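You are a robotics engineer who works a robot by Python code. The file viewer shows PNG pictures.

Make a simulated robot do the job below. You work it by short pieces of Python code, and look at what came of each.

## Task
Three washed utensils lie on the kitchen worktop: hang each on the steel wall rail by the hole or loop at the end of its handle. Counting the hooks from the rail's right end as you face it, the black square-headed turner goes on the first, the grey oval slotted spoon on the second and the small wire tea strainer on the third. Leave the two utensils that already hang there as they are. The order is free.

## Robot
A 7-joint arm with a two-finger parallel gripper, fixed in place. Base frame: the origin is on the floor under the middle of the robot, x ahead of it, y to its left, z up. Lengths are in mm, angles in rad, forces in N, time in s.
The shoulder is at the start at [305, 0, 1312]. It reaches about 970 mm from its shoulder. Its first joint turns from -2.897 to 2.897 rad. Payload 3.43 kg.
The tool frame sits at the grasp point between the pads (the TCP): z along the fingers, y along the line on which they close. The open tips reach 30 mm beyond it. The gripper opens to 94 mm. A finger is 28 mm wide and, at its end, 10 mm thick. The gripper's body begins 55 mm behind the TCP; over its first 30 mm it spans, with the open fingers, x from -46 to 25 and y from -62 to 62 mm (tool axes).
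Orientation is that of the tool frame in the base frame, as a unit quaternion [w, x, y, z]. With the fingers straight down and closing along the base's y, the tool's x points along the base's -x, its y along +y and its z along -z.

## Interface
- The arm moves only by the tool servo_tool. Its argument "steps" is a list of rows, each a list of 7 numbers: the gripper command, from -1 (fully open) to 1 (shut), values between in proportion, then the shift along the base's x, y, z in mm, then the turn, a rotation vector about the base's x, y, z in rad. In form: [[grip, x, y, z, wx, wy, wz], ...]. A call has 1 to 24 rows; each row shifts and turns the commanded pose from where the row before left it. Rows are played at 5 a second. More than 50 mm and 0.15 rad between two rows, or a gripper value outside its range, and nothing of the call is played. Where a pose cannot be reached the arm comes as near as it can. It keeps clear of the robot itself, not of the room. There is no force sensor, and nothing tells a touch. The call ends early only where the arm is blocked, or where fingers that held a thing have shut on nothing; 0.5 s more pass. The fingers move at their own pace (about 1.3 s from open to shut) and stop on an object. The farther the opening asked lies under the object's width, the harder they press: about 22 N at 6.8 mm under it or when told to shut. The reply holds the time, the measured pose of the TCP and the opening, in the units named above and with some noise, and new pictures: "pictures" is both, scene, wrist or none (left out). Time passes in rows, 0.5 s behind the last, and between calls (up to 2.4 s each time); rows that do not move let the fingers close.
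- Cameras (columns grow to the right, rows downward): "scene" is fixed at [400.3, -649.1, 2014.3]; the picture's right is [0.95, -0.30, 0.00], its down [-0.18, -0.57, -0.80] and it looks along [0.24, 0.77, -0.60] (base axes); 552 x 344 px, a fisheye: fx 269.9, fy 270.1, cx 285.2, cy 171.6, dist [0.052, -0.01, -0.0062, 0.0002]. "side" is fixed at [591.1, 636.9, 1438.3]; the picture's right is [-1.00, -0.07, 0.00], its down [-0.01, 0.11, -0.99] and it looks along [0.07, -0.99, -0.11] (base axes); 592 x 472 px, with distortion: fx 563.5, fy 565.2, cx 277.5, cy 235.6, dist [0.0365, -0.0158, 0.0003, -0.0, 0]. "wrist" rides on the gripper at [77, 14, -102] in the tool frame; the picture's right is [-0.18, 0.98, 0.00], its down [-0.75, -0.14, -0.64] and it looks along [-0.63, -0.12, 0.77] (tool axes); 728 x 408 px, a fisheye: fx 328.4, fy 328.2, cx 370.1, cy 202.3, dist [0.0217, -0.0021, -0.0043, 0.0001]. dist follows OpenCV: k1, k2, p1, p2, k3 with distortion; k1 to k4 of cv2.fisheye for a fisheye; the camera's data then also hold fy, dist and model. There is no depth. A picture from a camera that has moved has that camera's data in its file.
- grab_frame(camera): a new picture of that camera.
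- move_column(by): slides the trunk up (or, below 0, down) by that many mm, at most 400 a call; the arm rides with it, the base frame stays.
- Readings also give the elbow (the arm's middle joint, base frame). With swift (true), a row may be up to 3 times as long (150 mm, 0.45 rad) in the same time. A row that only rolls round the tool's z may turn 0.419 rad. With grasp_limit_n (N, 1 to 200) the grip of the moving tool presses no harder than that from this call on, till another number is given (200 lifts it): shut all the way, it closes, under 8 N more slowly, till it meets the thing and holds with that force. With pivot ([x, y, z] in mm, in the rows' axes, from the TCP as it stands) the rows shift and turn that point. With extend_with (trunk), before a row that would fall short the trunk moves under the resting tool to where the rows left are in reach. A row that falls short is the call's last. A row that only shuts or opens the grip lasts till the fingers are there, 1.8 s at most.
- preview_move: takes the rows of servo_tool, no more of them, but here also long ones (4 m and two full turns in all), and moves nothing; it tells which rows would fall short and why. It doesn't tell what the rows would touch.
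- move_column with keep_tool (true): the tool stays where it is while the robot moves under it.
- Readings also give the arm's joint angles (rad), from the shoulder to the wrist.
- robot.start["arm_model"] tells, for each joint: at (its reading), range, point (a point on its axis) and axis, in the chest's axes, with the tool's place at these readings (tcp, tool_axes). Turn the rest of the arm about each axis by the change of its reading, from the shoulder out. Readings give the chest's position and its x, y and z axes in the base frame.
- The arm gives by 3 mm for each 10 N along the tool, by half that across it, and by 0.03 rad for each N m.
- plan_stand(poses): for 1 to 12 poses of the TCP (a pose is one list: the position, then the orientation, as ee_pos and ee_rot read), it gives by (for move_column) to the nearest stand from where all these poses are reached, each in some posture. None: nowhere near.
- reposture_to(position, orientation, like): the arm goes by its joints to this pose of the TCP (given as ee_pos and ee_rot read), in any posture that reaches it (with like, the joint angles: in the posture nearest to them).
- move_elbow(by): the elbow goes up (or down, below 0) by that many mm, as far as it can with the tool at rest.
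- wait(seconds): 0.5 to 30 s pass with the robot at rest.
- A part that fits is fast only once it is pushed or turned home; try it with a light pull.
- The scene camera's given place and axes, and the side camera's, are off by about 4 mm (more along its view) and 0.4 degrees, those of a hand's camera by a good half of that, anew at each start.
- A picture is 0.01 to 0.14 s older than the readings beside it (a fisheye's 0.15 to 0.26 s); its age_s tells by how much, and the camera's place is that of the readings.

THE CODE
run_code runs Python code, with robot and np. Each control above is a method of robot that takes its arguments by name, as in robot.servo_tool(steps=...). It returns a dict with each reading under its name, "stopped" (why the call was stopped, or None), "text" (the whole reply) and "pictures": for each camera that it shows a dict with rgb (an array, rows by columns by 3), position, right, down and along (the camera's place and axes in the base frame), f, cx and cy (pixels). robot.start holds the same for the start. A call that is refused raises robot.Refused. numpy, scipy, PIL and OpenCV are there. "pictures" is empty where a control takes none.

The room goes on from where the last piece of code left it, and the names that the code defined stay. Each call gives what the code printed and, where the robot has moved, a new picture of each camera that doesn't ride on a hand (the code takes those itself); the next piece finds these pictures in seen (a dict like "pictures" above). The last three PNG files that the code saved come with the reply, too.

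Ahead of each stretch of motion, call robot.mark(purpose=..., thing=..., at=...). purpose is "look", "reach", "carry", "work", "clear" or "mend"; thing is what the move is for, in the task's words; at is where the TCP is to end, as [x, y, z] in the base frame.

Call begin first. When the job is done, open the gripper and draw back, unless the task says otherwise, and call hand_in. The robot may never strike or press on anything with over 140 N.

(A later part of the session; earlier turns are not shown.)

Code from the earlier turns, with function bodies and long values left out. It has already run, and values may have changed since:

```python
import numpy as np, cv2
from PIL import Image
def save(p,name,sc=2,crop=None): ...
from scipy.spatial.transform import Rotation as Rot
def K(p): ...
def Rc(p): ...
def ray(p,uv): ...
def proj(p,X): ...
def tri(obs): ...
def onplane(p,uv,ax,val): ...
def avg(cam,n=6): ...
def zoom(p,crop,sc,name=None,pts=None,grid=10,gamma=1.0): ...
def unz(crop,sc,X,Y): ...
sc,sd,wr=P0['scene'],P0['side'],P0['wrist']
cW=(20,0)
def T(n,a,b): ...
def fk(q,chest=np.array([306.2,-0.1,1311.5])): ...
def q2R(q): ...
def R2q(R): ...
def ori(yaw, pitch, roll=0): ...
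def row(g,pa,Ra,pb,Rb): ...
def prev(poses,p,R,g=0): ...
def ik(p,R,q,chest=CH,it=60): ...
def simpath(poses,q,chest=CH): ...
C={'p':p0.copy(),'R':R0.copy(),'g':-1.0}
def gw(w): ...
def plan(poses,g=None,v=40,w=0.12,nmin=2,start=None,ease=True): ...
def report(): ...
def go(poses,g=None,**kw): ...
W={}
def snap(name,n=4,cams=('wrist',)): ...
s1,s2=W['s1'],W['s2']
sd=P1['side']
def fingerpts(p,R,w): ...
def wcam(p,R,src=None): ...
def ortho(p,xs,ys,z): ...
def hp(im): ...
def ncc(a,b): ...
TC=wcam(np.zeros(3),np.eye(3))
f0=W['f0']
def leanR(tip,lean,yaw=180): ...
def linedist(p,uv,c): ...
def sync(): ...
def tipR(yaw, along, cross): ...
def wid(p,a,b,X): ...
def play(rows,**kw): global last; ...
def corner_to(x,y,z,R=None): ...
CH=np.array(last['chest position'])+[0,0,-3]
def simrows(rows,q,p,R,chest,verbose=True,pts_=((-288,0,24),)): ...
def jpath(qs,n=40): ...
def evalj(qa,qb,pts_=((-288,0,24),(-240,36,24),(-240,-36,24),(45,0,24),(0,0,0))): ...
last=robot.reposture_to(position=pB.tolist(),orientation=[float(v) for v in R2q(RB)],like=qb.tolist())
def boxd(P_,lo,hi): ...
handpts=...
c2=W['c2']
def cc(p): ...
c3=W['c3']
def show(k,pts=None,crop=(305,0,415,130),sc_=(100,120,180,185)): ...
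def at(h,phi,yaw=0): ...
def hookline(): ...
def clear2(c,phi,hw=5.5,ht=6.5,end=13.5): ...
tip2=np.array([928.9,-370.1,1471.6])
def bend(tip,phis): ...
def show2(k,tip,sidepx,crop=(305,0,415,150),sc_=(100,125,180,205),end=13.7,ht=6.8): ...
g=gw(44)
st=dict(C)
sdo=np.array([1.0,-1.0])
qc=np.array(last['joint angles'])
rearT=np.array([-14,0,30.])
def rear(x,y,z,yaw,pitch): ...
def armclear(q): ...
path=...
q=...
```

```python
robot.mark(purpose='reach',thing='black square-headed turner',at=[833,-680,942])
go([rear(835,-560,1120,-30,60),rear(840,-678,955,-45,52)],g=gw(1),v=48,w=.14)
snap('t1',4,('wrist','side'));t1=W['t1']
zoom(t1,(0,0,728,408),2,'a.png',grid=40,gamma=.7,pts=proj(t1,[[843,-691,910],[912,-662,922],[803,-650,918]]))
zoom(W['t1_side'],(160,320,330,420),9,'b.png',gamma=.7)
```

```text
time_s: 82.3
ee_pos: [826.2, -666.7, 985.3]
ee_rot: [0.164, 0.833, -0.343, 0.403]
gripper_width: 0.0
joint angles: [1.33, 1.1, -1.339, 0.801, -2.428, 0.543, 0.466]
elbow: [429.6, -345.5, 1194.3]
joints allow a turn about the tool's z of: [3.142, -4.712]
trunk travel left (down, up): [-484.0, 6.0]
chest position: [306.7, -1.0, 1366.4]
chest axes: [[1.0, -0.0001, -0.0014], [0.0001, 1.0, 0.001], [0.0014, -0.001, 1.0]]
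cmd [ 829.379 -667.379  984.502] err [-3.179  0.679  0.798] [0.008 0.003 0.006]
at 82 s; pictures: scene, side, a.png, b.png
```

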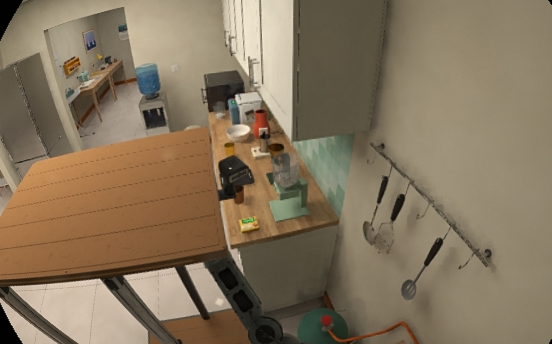

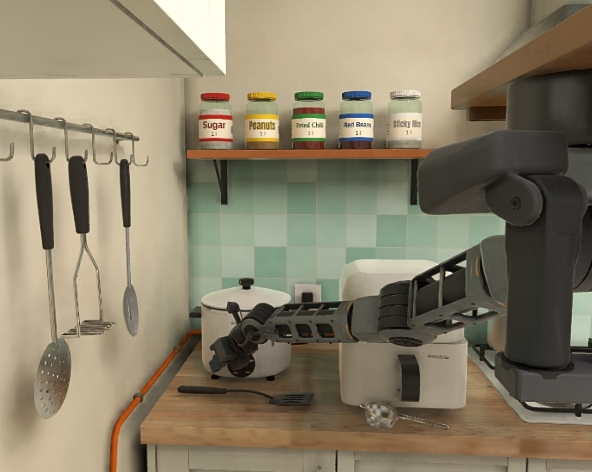

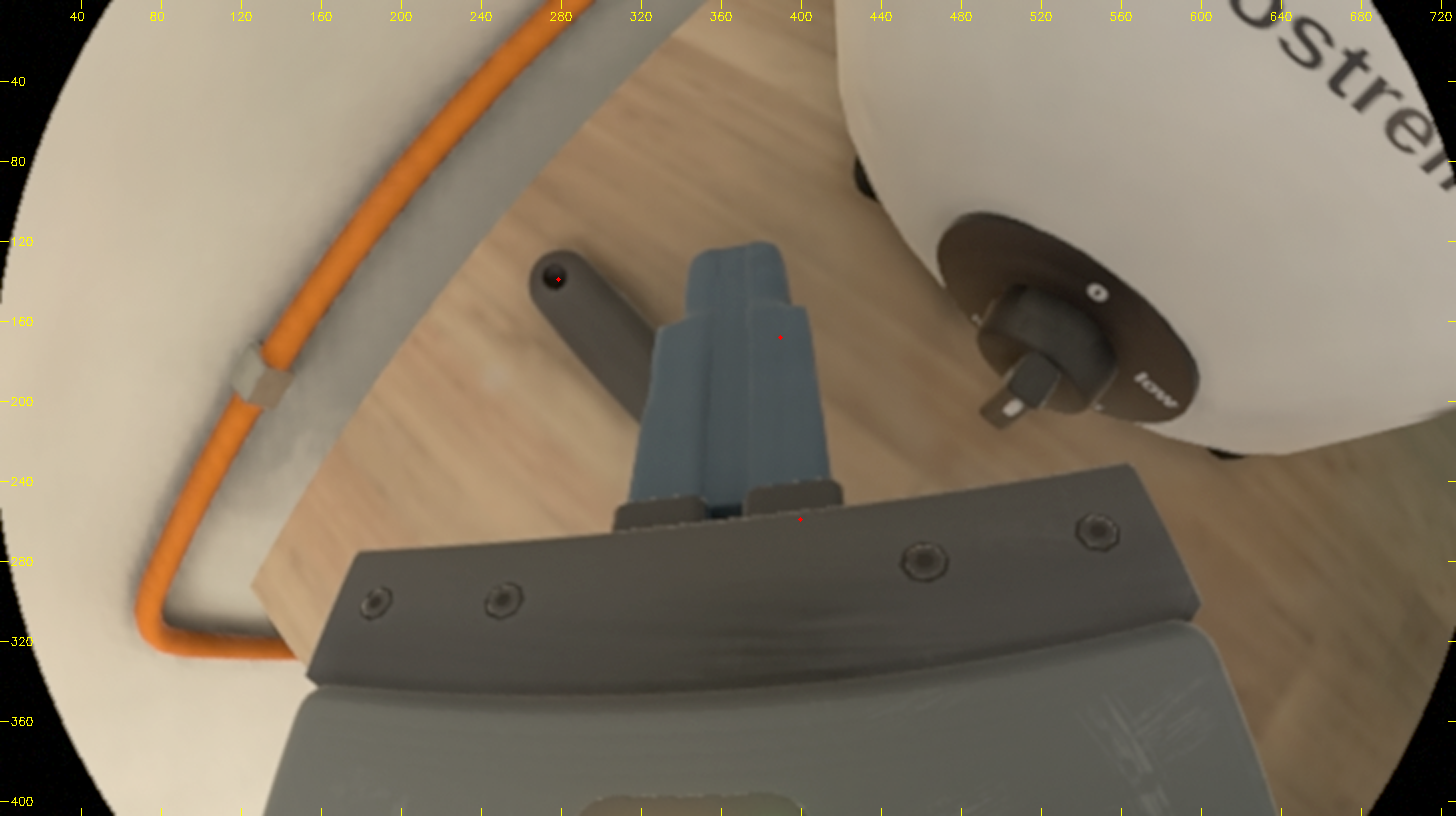

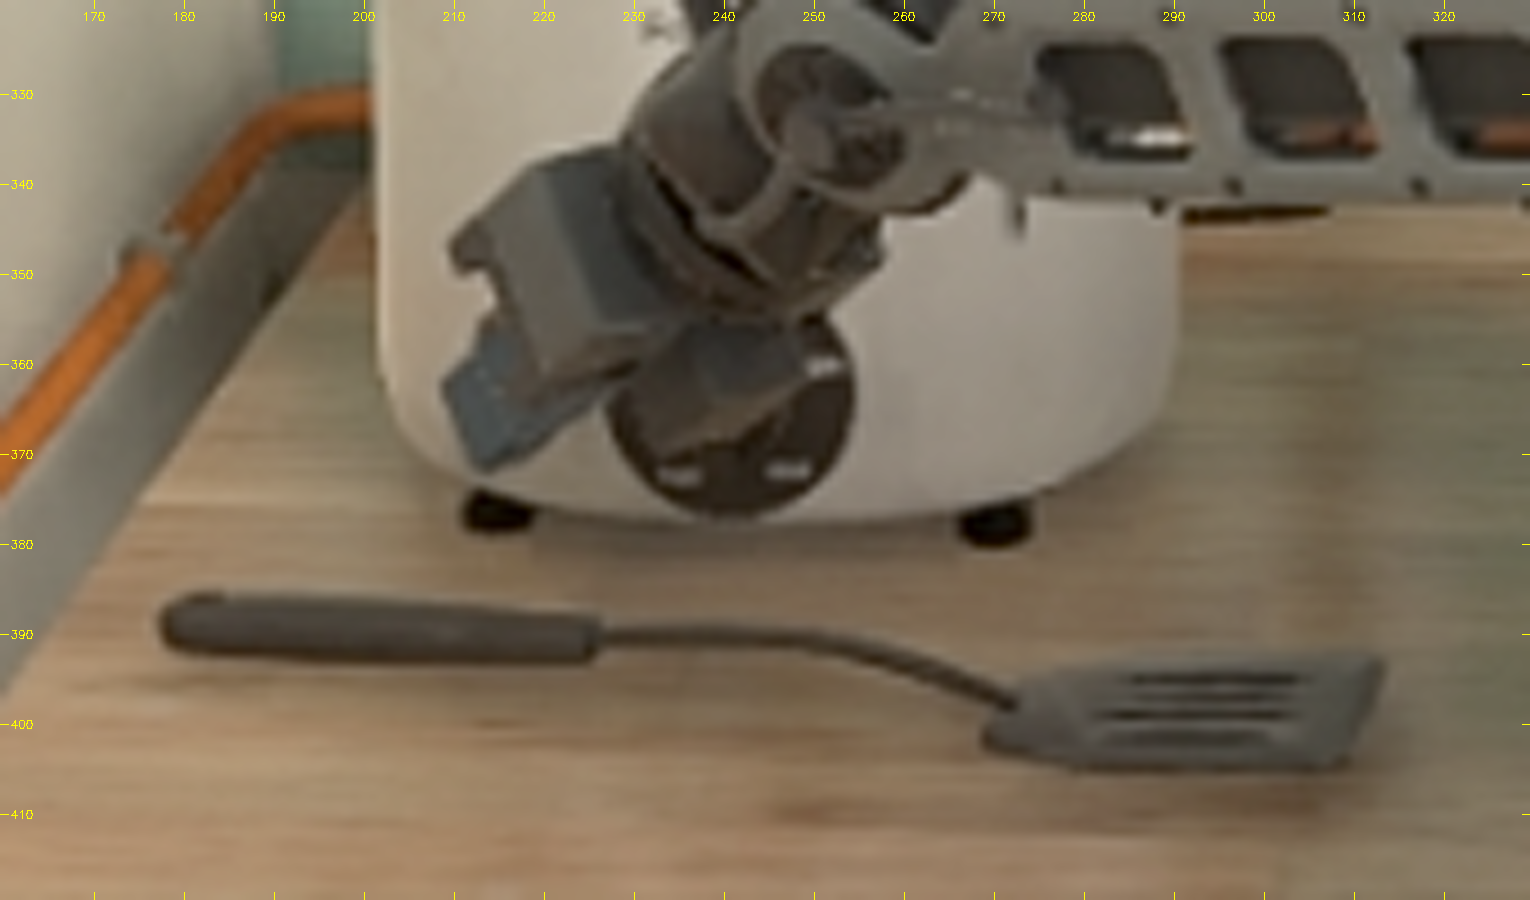

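```python
kn,er=tri([(t1,(506,203)),(sd,np.array([239,362.5])-sdo),(s1,(168,239))]);print(kn,er)
print('hole',tri([(t1,(277,137.5)),(sd,np.array([182.5,385.9])-sdo),(c3,(516,31))]),onplane(cc(t1),[(328,168),(319,211)],2,917))
path=[rear(847,-690,925,-45,51),rear(848,-690,912,-45,51),rear(849,-660,912,-45,48),rear(848,-630,912,-45,45)]
cl=min(boxd(R.T@(kn+[0,0,dz]-p),(-46,-52,-115),(25,52,-50)) for p,R in path for dz in (-15,0,15));print(cl)
t=prev(path,C['p'],C['R'])['text'];print(t)
if cl>15 and t.startswith('every'):
    robot.mark(purpose='work',thing='black square-headed turner',at=[815,-540,945])
    go(path,v=15,w=.08)
    snap('t2',4,('wrist','side'));t2=W['t2']
    zoom(t2,(0,0,728,408),2,'a.png',grid=40,gamma=.7)
    zoom(W['t2_side'],(160,320,330,420),9,'b.png',gamma=.7)
```

```text
[ 775.305 -697.461  965.276] [[1.2, 5.8], [1.6, 2.9], [-2.7, 7.9]]
hole (array([ 913.83 , -662.354,  922.99 ]), [[-0.5, -0.5], [-0.6, 0.3], [0.4, 0.8]]) [[ 878.433 -668.306  917.   ]
 [ 865.303 -643.781  917.   ]]
4.8261983709042795
every row is in reach
at 82 s; pictures: scene, side
```

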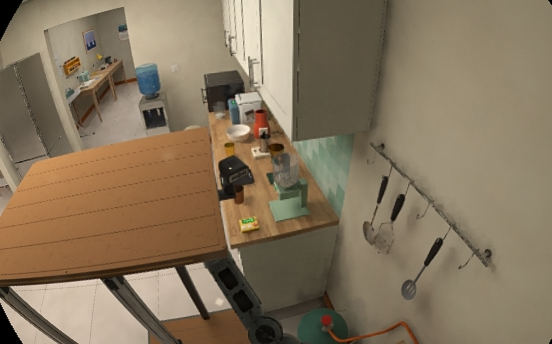

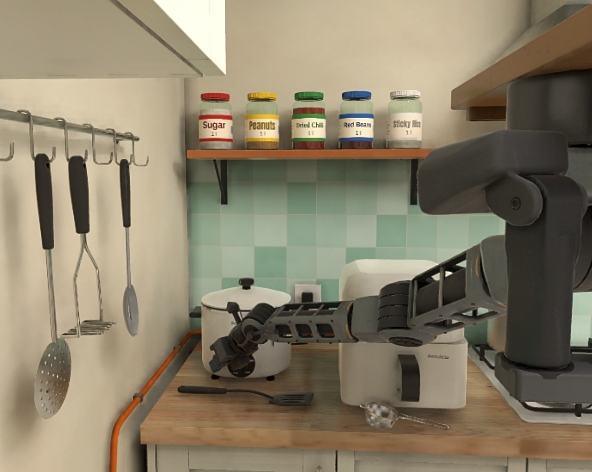

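```python
kn,er=tri([(t1,(506,203)),(sd,np.array([239,362.5])-sdo)]);print(kn,er)
def mk(yaw): return [rear(849,-686,935,yaw,52),rear(850,-688,912.5,yaw,52),rear(850,-660,912,yaw,48),rear(848,-630,912,yaw+8,45)]
for yaw in (-55,-60,-65,-70):
    path=mk(yaw);cl=min(boxd(R.T@(kn+[0,0,dz]-p),(-46,-52,-115),(25,52,-50)) for p,R in path for dz in (-15,0,15));print(yaw,cl,prev(path,C['p'],C['R'])['text'][:60],np.linalg.norm(path[1][0]-208*path[1][1][:,2]-[304,0,1368]))
path=mk(-62);cl=min(boxd(R.T@(kn+[0,0,dz]-p),(-46,-52,-115),(25,52,-50)) for p,R in path for dz in (-15,0,15));t=prev(path,C['p'],C['R'])['text']
if cl>15 and t.startswith('every'):
    robot.mark(purpose='work',thing='black square-headed turner',at=[815,-540,945])
    go(path,v=15,w=.1)
    snap('t2',4,('wrist','side'));t2=W['t2']
    zoom(t2,(0,0,728,408),2,'a.png',grid=40,gamma=.7)
    zoom(W['t2_side'],(160,320,330,420),9,'b.png',gamma=.7)
```

```text
[ 778.626 -696.729  972.932] [[-1.3, -0.6], [0.2, -0.1]]
-55 13.405271099240252 every row is in reach 760.5883832540919
-60 18.454070487541088 every row is in reach 762.4501816606538
-65 23.882256244650943 every row is in reach 765.853842067841
-70 29.45354154049605 would fall short: row 2 (row 2: the arm is stretched; short  770.7532571302996
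time_s: 85.4
ee_pos: [838.3, -620.7, 941.7]
ee_rot: [0.172, 0.824, -0.42, 0.34]
gripper_width: 0.0
joint angles: [1.264, 1.134, -1.541, 0.82, -2.527, 0.686, 0.901]
elbow: [451.3, -335.3, 1197.3]
joints allow a turn about the tool's z of: [2.443, -4.538]
trunk travel left (down, up): [-484.0, 6.0]
chest position: [306.8, -0.9, 1366.9]
chest axes: [[1.0, 0.0, -0.0014], [0.0, 1.0, 0.0009], [0.0014, -0.0009, 1.0]]
cmd [ 841.35  -620.847  943.113] err [-3.05   0.147 -1.413] [0.004 0.001 0.001]
at 85 s; pictures: scene, side, a.png, b.png
```

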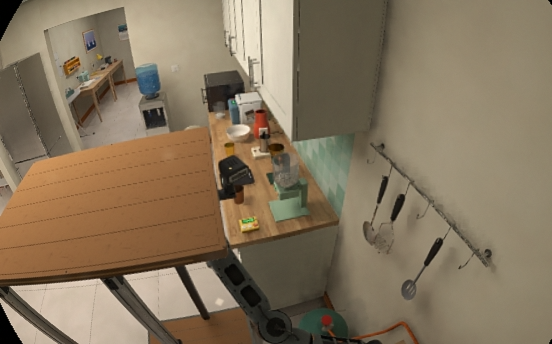

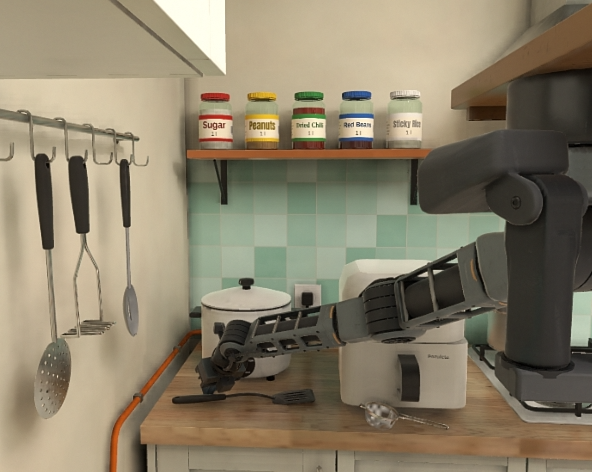

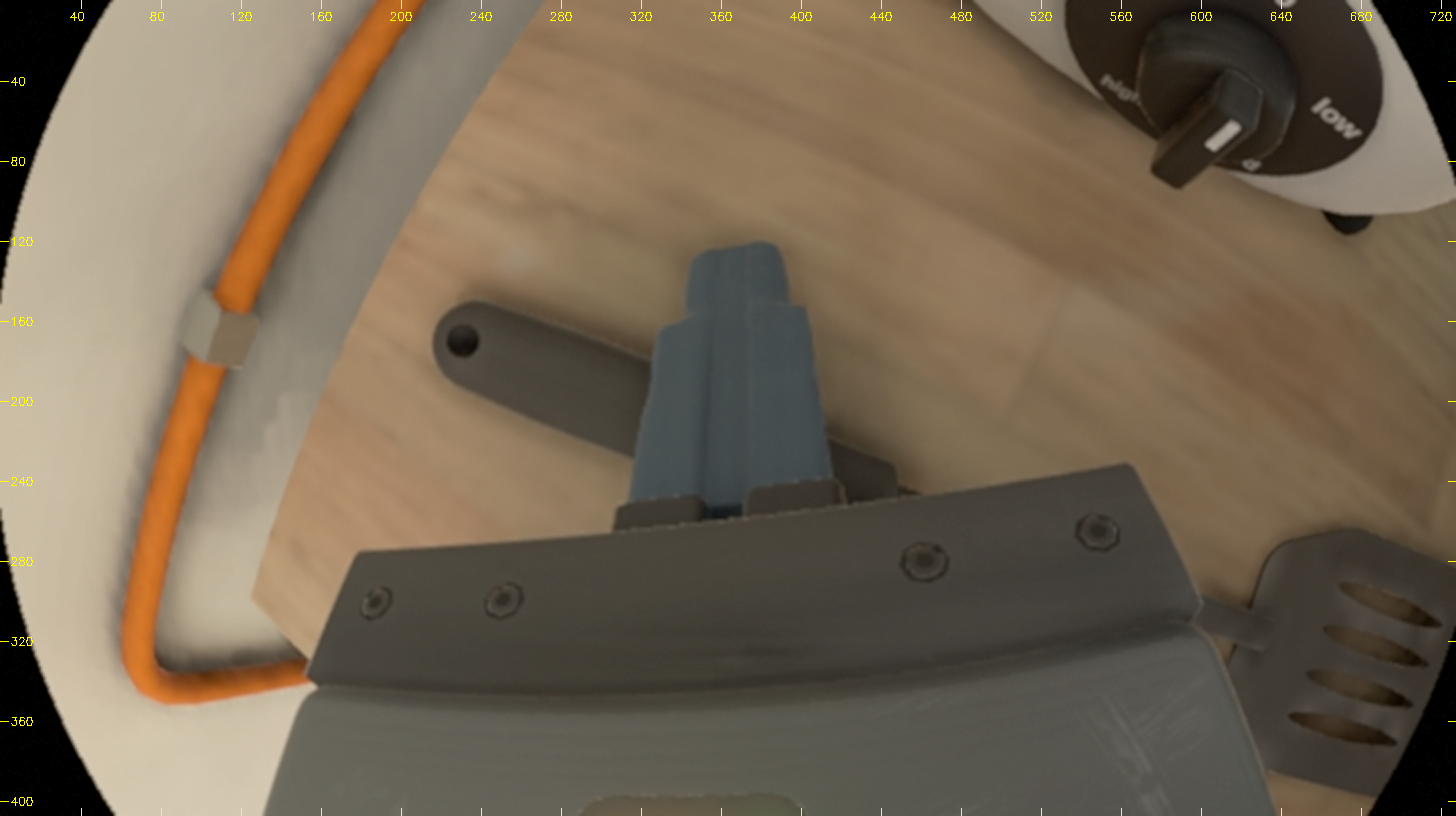

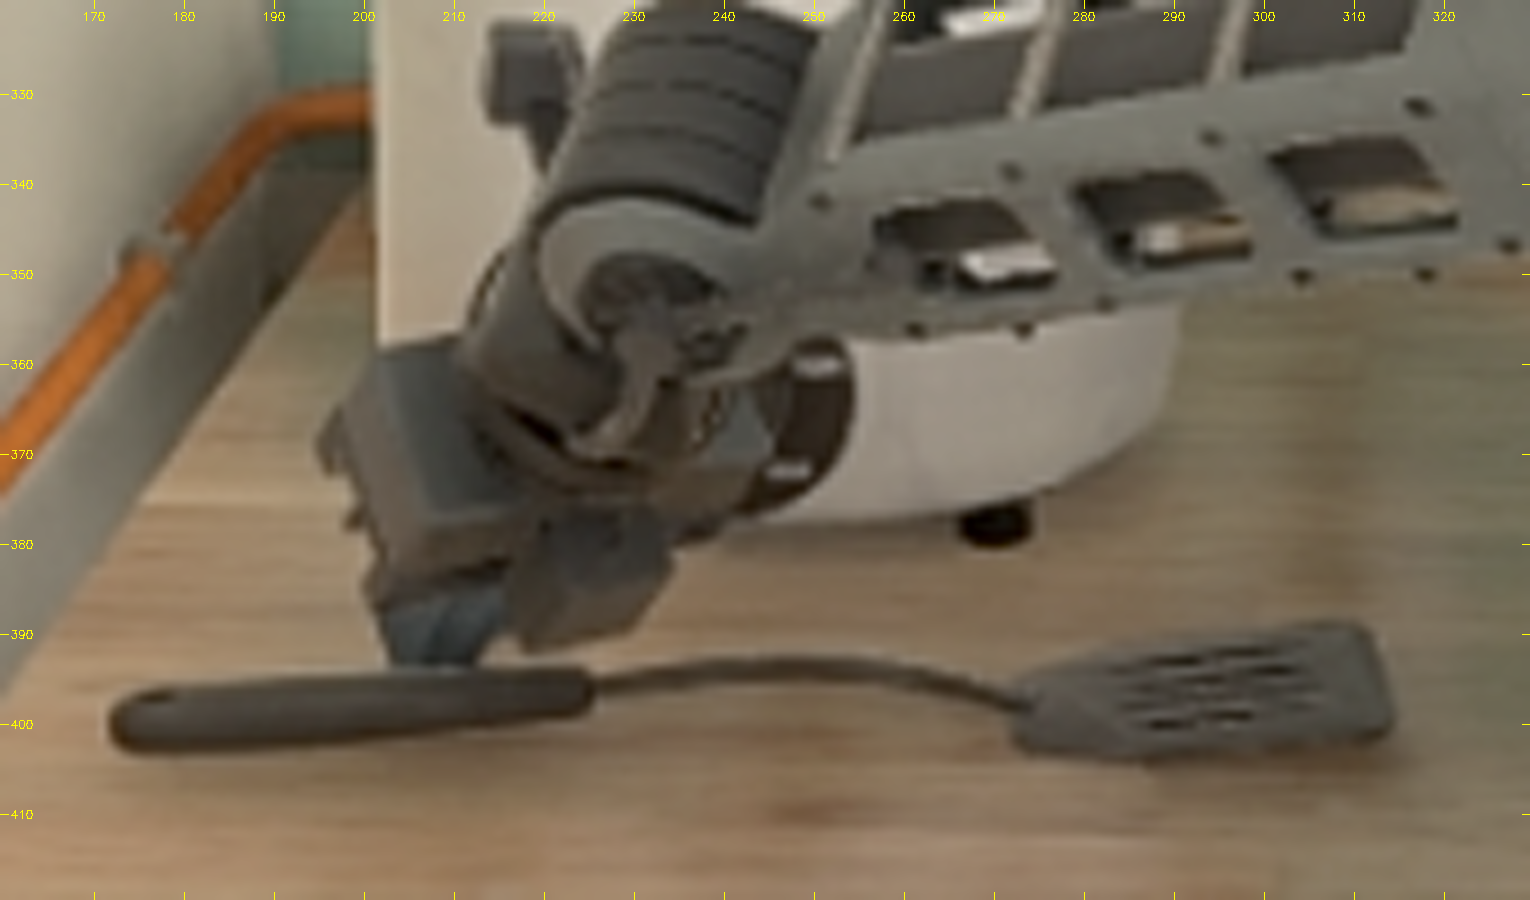

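```python
path=[rear(690+158*np.cos(np.radians(a)),-635+158*np.sin(np.radians(a)),912.5,yw,pt) for a,yw,pt in [(12,-52,40),(22,-50,35),(32,-47,30),(41,-43,25)]]
rows=plan(path,v=18,w=.1)
st=dict(p=path[-1][0],R=path[-1][1],g=C['g'])
path2=[((812,-530,970),ori(-35,21)),((813,-503,985),ori(47,4))]
r2=plan(path2,start=st,v=20,w=.14,g=gw(42))
t=prev(path+path2,C['p'],C['R'])['text'];print(t,len(rows),len(r2))
if t.startswith('every'):
    play(rows)
    robot.mark(purpose='reach',thing='black square-headed turner',at=[815,-500,941])
    play(r2)
    snap('t3',4,('wrist','side'));t3=W['t3']
    zoom(t3,(250,0,480,280),4,'a.png',gamma=.6,grid=10)
    zoom(W['t3_side'],(160,350,330,450),9,'b.png',gamma=.7)
```

```text
every row is in reach 7 13
time_s: 87.2
ee_pos: [807.5, -529.6, 947.1]
ee_rot: [0.077, 0.91, -0.356, 0.198]
gripper_width: 0.0
joint angles: [1.389, 1.168, -1.578, 1.129, -2.18, 1.03, 0.606]
elbow: [410.8, -355.7, 1210.3]
joints allow a turn about the tool's z of: [2.793, -3.665]
trunk travel left (down, up): [-484.0, 6.0]
chest position: [306.7, -0.8, 1366.9]
chest axes: [[1.0, 0.0, -0.0014], [0.0, 1.0, 0.0009], [0.0014, -0.0009, 1.0]]
cmd [ 809.251 -531.349  945.606] err [-1.751  1.749  1.494] [0.006 0.005 0.005]
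time_s: 90.2
ee_pos: [811.5, -503.2, 985.4]
ee_rot: [-0.015, 0.917, 0.398, 0.031]
gripper_width: 41.8
joint angles: [1.175, 1.318, -1.59, 0.77, -1.67, 1.354, -1.22]
elbow: [491.6, -343.3, 1266.7]
joints allow a turn about the tool's z of: [4.189, -1.745]
trunk travel left (down, up): [-484.0, 6.0]
chest position: [306.8, -0.9, 1366.9]
chest axes: [[1.0, 0.0, -0.0015], [0.0, 1.0, 0.0009], [0.0015, -0.0009, 1.0]]
cmd [ 813. -503.  985.] err [-1.5 -0.2  0.4] [ 0.001  0.003 -0.001]
at 90 s; pictures: scene, side, a.png, b.png
```

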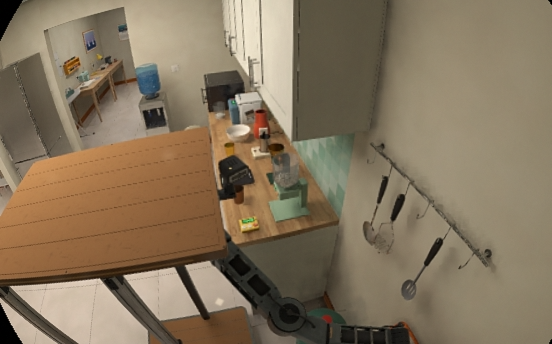

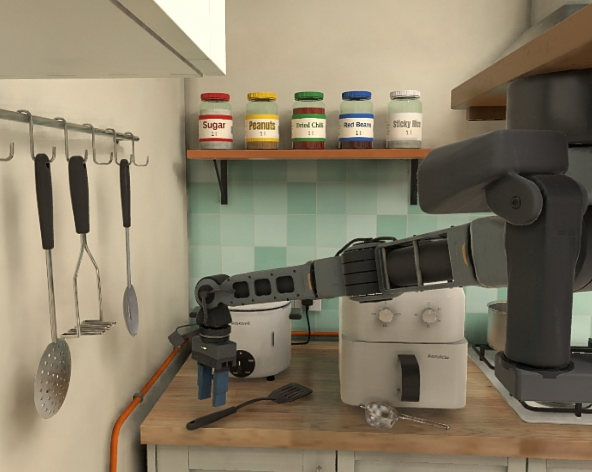

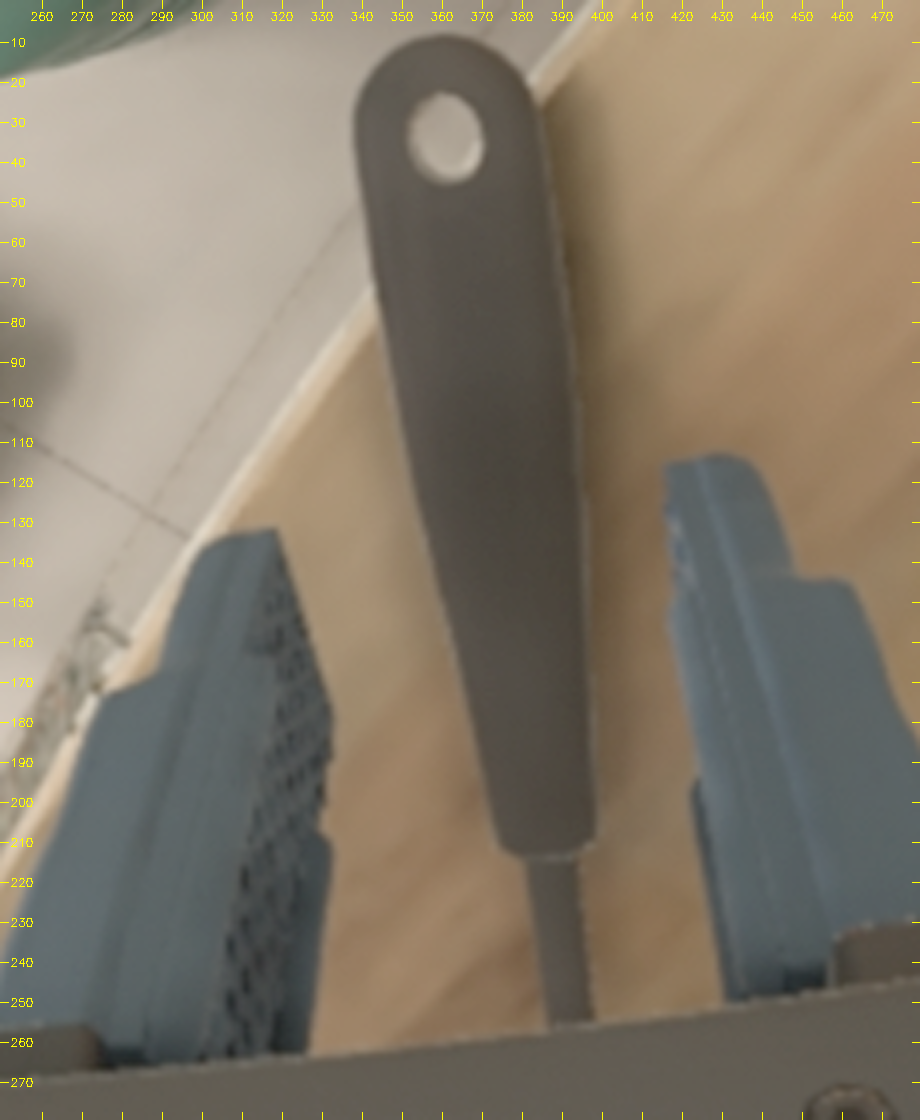

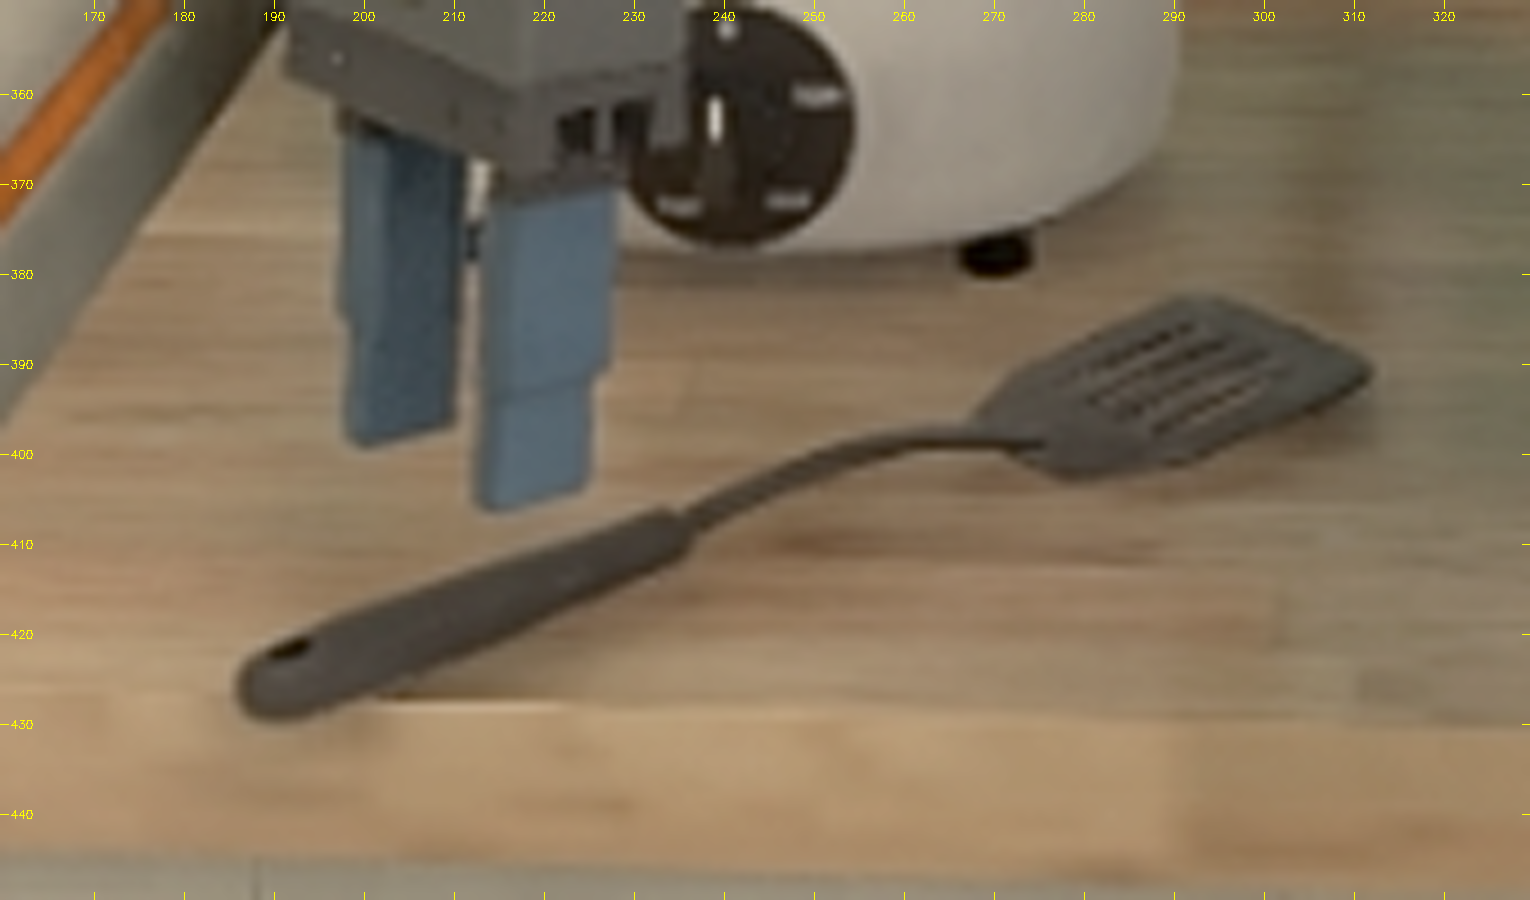

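```python
ct=cc(t3);F=fingerpts(t3['cp'],t3['cR'],42);print(proj(sd,F))
for cam in (ct,t3):
  print('hole',tri([(cam,(361,34)),(sd,np.array([191.6,421.6])-sdo)]))
  print('start',tri([(cam,(386.5,212)),(sd,np.array([235,408.3])-sdo)]))
  print('edge',onplane(cam,[(303,138),(346,72),(392,12)],2,910))
a=zoom(W['t3_side'],(180,370,250,440),12,gamma=.7,pts=proj(sd,F)+sdo)
Image.fromarray(a).save('a.png')
def orthoT(p,xs,ys,z,cam=None):
    c=dict(cam or TC);c['rgb']=p['rgb'];return (255*(ortho(c,xs,ys,z)/255.)**.6).astype(np.uint8)
Rz=Rot.from_euler('z',47,degrees=True).as_matrix()
cl_=wcam(np.array([0,0,985.]),Rz.T@t3['cR'],t3)
Image.fromarray(orthoT(t3,np.arange(80,-80,-.125),np.arange(-25,25,.125),919,cl_)).save('b.png')
```

```text
[[208.315 398.19 ]
 [197.606 400.912]
 [205.581 396.854]
 [194.892 399.54 ]
 [220.159 403.979]
 [209.369 406.864]
 [223.069 405.402]
 [212.261 408.328]]
hole (array([ 848.356, -468.302,  924.726]), [[-1.3, 3.5], [-0.9, 0.2]])
start (array([ 768.22 , -546.834,  921.14 ]), [[-0.2, 1.2], [-0.3, 0.3]])
edge [[ 776.902 -475.797  910.   ]
 [ 826.145 -474.161  910.   ]
 [ 867.885 -474.182  910.   ]]
hole (array([ 847.587, -468.971,  924.64 ]), [[-0.7, 1.8], [-0.5, 0.1]])
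start (array([ 767.762, -546.834,  921.596]), [[-0.0, 0.3], [-0.1, 0.1]])
edge [[ 775.494 -476.718  910.   ]
 [ 824.563 -475.074  910.   ]
 [ 866.075 -475.08   910.   ]]
at 90 s; pictures: a.png, b.png
```

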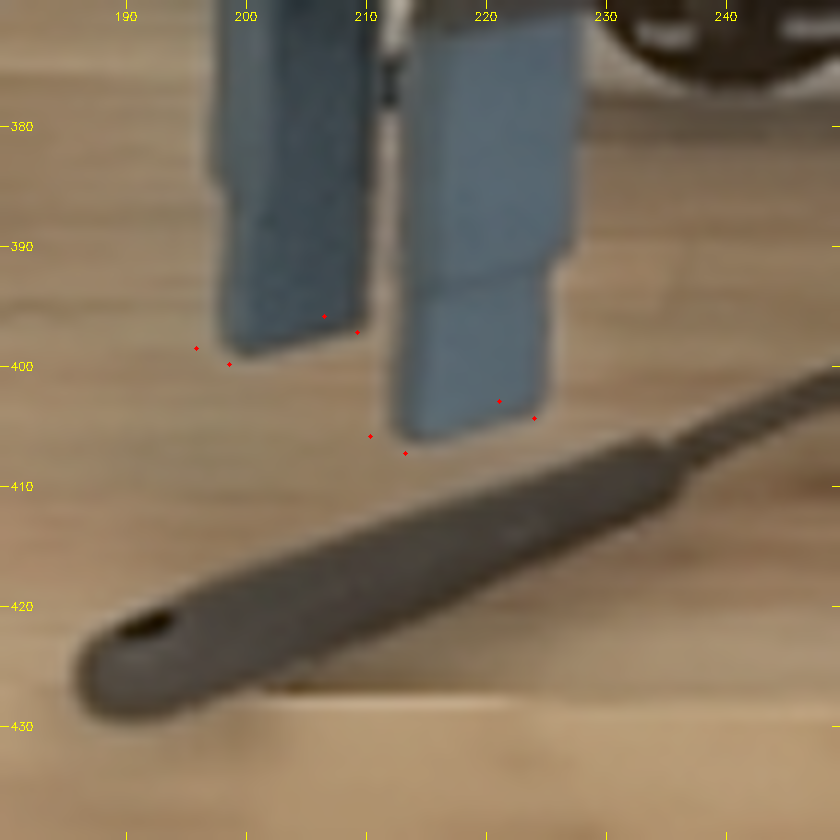

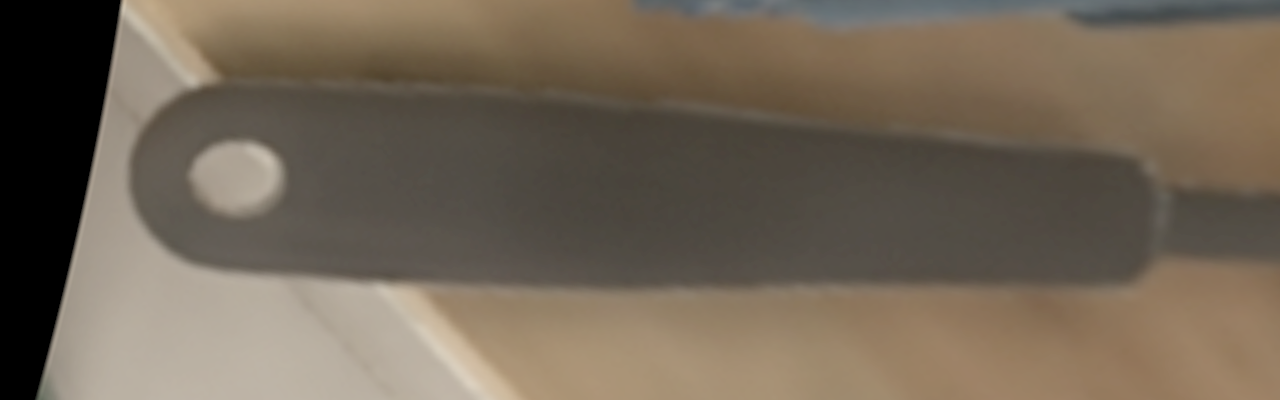

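```python
Rg=ori(44.4,3);pg=np.array([825.2,-491.8,910.5])-30*Rg[:,2]
t=prev([(pg,Rg)],C['p'],C['R'])['text'];print(pg,t)
if t.startswith('every'):
    play(plan([(pg+[0,0,20],Rg),(pg,Rg)],g=gw(36),v=15))
    snap('t4',2)
    hp_=proj(cc(W['t4']),onplane(ct,(361,34),2,924));print(hp_)
    zoom(W['t4'],(270,0,470,280),4,'a.png',gamma=.6,grid=20,pts=hp_)
```

```text
[ 824.078 -492.899  940.459] every row is in reach
time_s: 91.8
ee_pos: [821.2, -492.2, 941.1]
ee_rot: [-0.012, 0.926, 0.377, 0.023]
gripper_width: 35.6
joint angles: [1.093, 1.265, -1.602, 0.644, -1.684, 1.293, -1.213]
elbow: [517.5, -324.1, 1247.0]
joints allow a turn about the tool's z of: [4.189, -1.745]
trunk travel left (down, up): [-484.0, 6.0]
chest position: [306.9, -0.8, 1366.9]
chest axes: [[1.0, 0.0, -0.0015], [0.0, 1.0, 0.0009], [0.0015, -0.0009, 1.0]]
cmd [ 824.078 -492.899  940.459] err [-2.878  0.699  0.641] [ 0.003  0.004 -0.002]
[356.521  86.444]
at 92 s; pictures: scene, side, a.png
```

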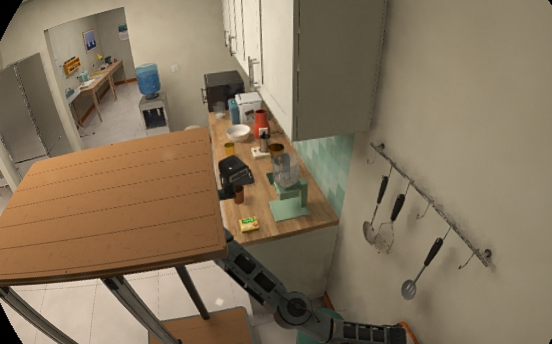

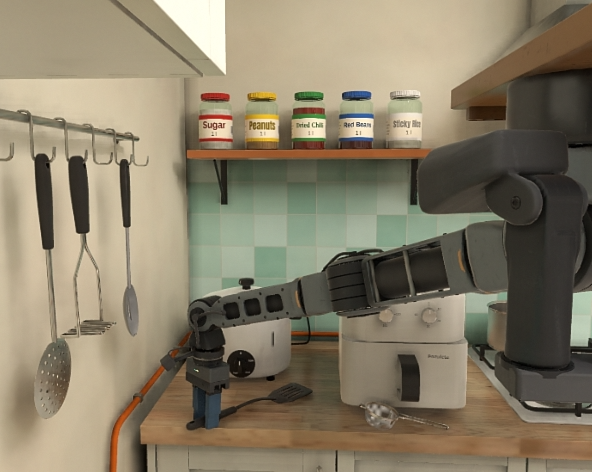

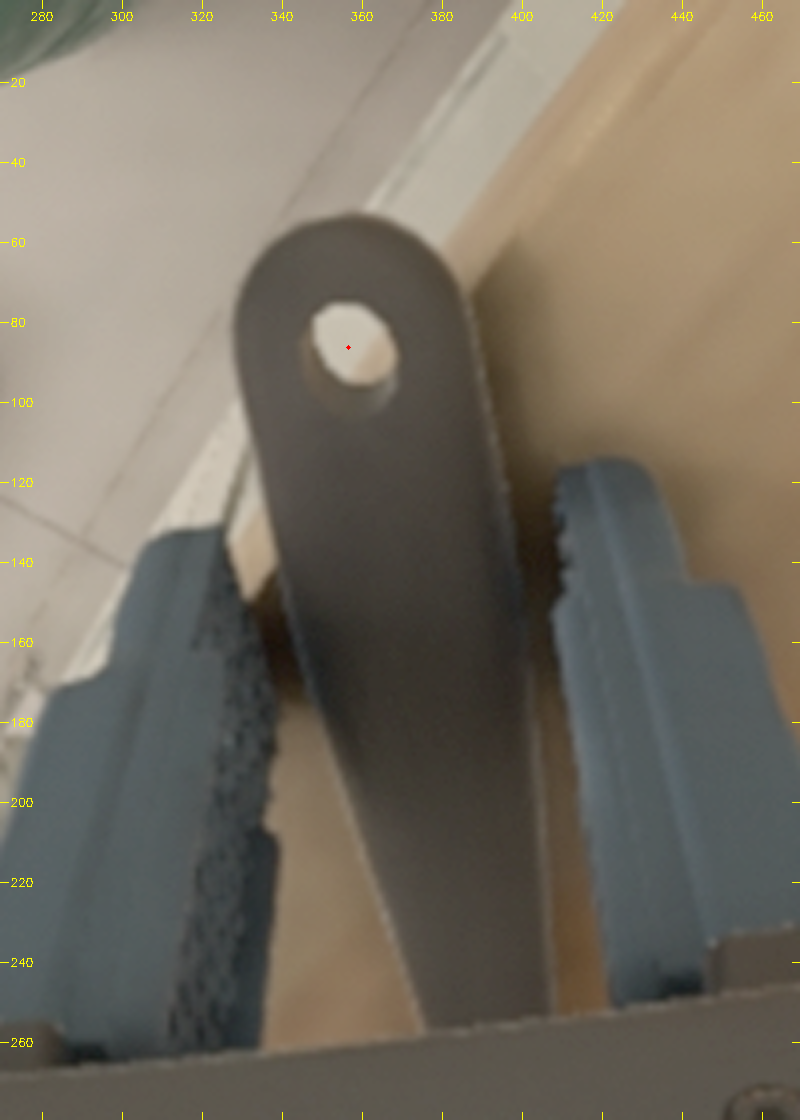

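```python
play([[1,0,0,0,0,0,0]])
snap('t5',3)
if not last['stopped'] and last['gripper_width']>18:
    robot.mark(purpose='carry',thing='black square-headed turner',at=[920,-471,1418])
    go([(pg+[-6,0,35],Rg)],v=12)
    snap('t6',3,('wrist','side'))
    Image.fromarray(np.hstack([zoom(W[k],(270,0,470,280),4,gamma=.6,grid=20) for k in ('t5','t6')])).save('a.png')
    zoom(W['t6_side'],(160,350,330,450),9,'b.png',gamma=.7)
```

```text
time_s: 92.4
ee_pos: [822.1, -493.6, 941.1]
ee_rot: [-0.012, 0.926, 0.377, 0.023]
gripper_width: 24.8
joint angles: [1.089, 1.265, -1.6, 0.635, -1.682, 1.293, -1.218]
elbow: [519.3, -323.4, 1246.5]
joints allow a turn about the tool's z of: [4.189, -1.745]
trunk travel left (down, up): [-484.0, 6.0]
chest position: [306.9, -0.8, 1366.9]
chest axes: [[1.0, 0.0, -0.0015], [0.0, 1.0, 0.0009], [0.0015, -0.0009, 1.0]]
cmd [ 824.078 -492.899  940.459] err [-1.978 -0.701  0.641] [ 0.003  0.004 -0.002]
time_s: 93.7
ee_pos: [815.3, -492.4, 974.9]
ee_rot: [-0.01, 0.925, 0.379, 0.023]
gripper_width: 24.4
joint angles: [1.169, 1.309, -1.611, 0.796, -1.688, 1.34, -1.136]
elbow: [492.7, -342.7, 1262.8]
joints allow a turn about the tool's z of: [4.189, -1.745]
trunk travel left (down, up): [-484.0, 6.0]
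chest position: [306.9, -0.8, 1366.8]
chest axes: [[1.0, 0.0, -0.0015], [0.0, 1.0, 0.0009], [0.0015, -0.0009, 1.0]]
cmd [ 818.078 -492.899  975.459] err [-2.778  0.499 -0.559] [-0.001  0.002  0.003]
at 94 s; pictures: scene, side, a.png, b.png
```

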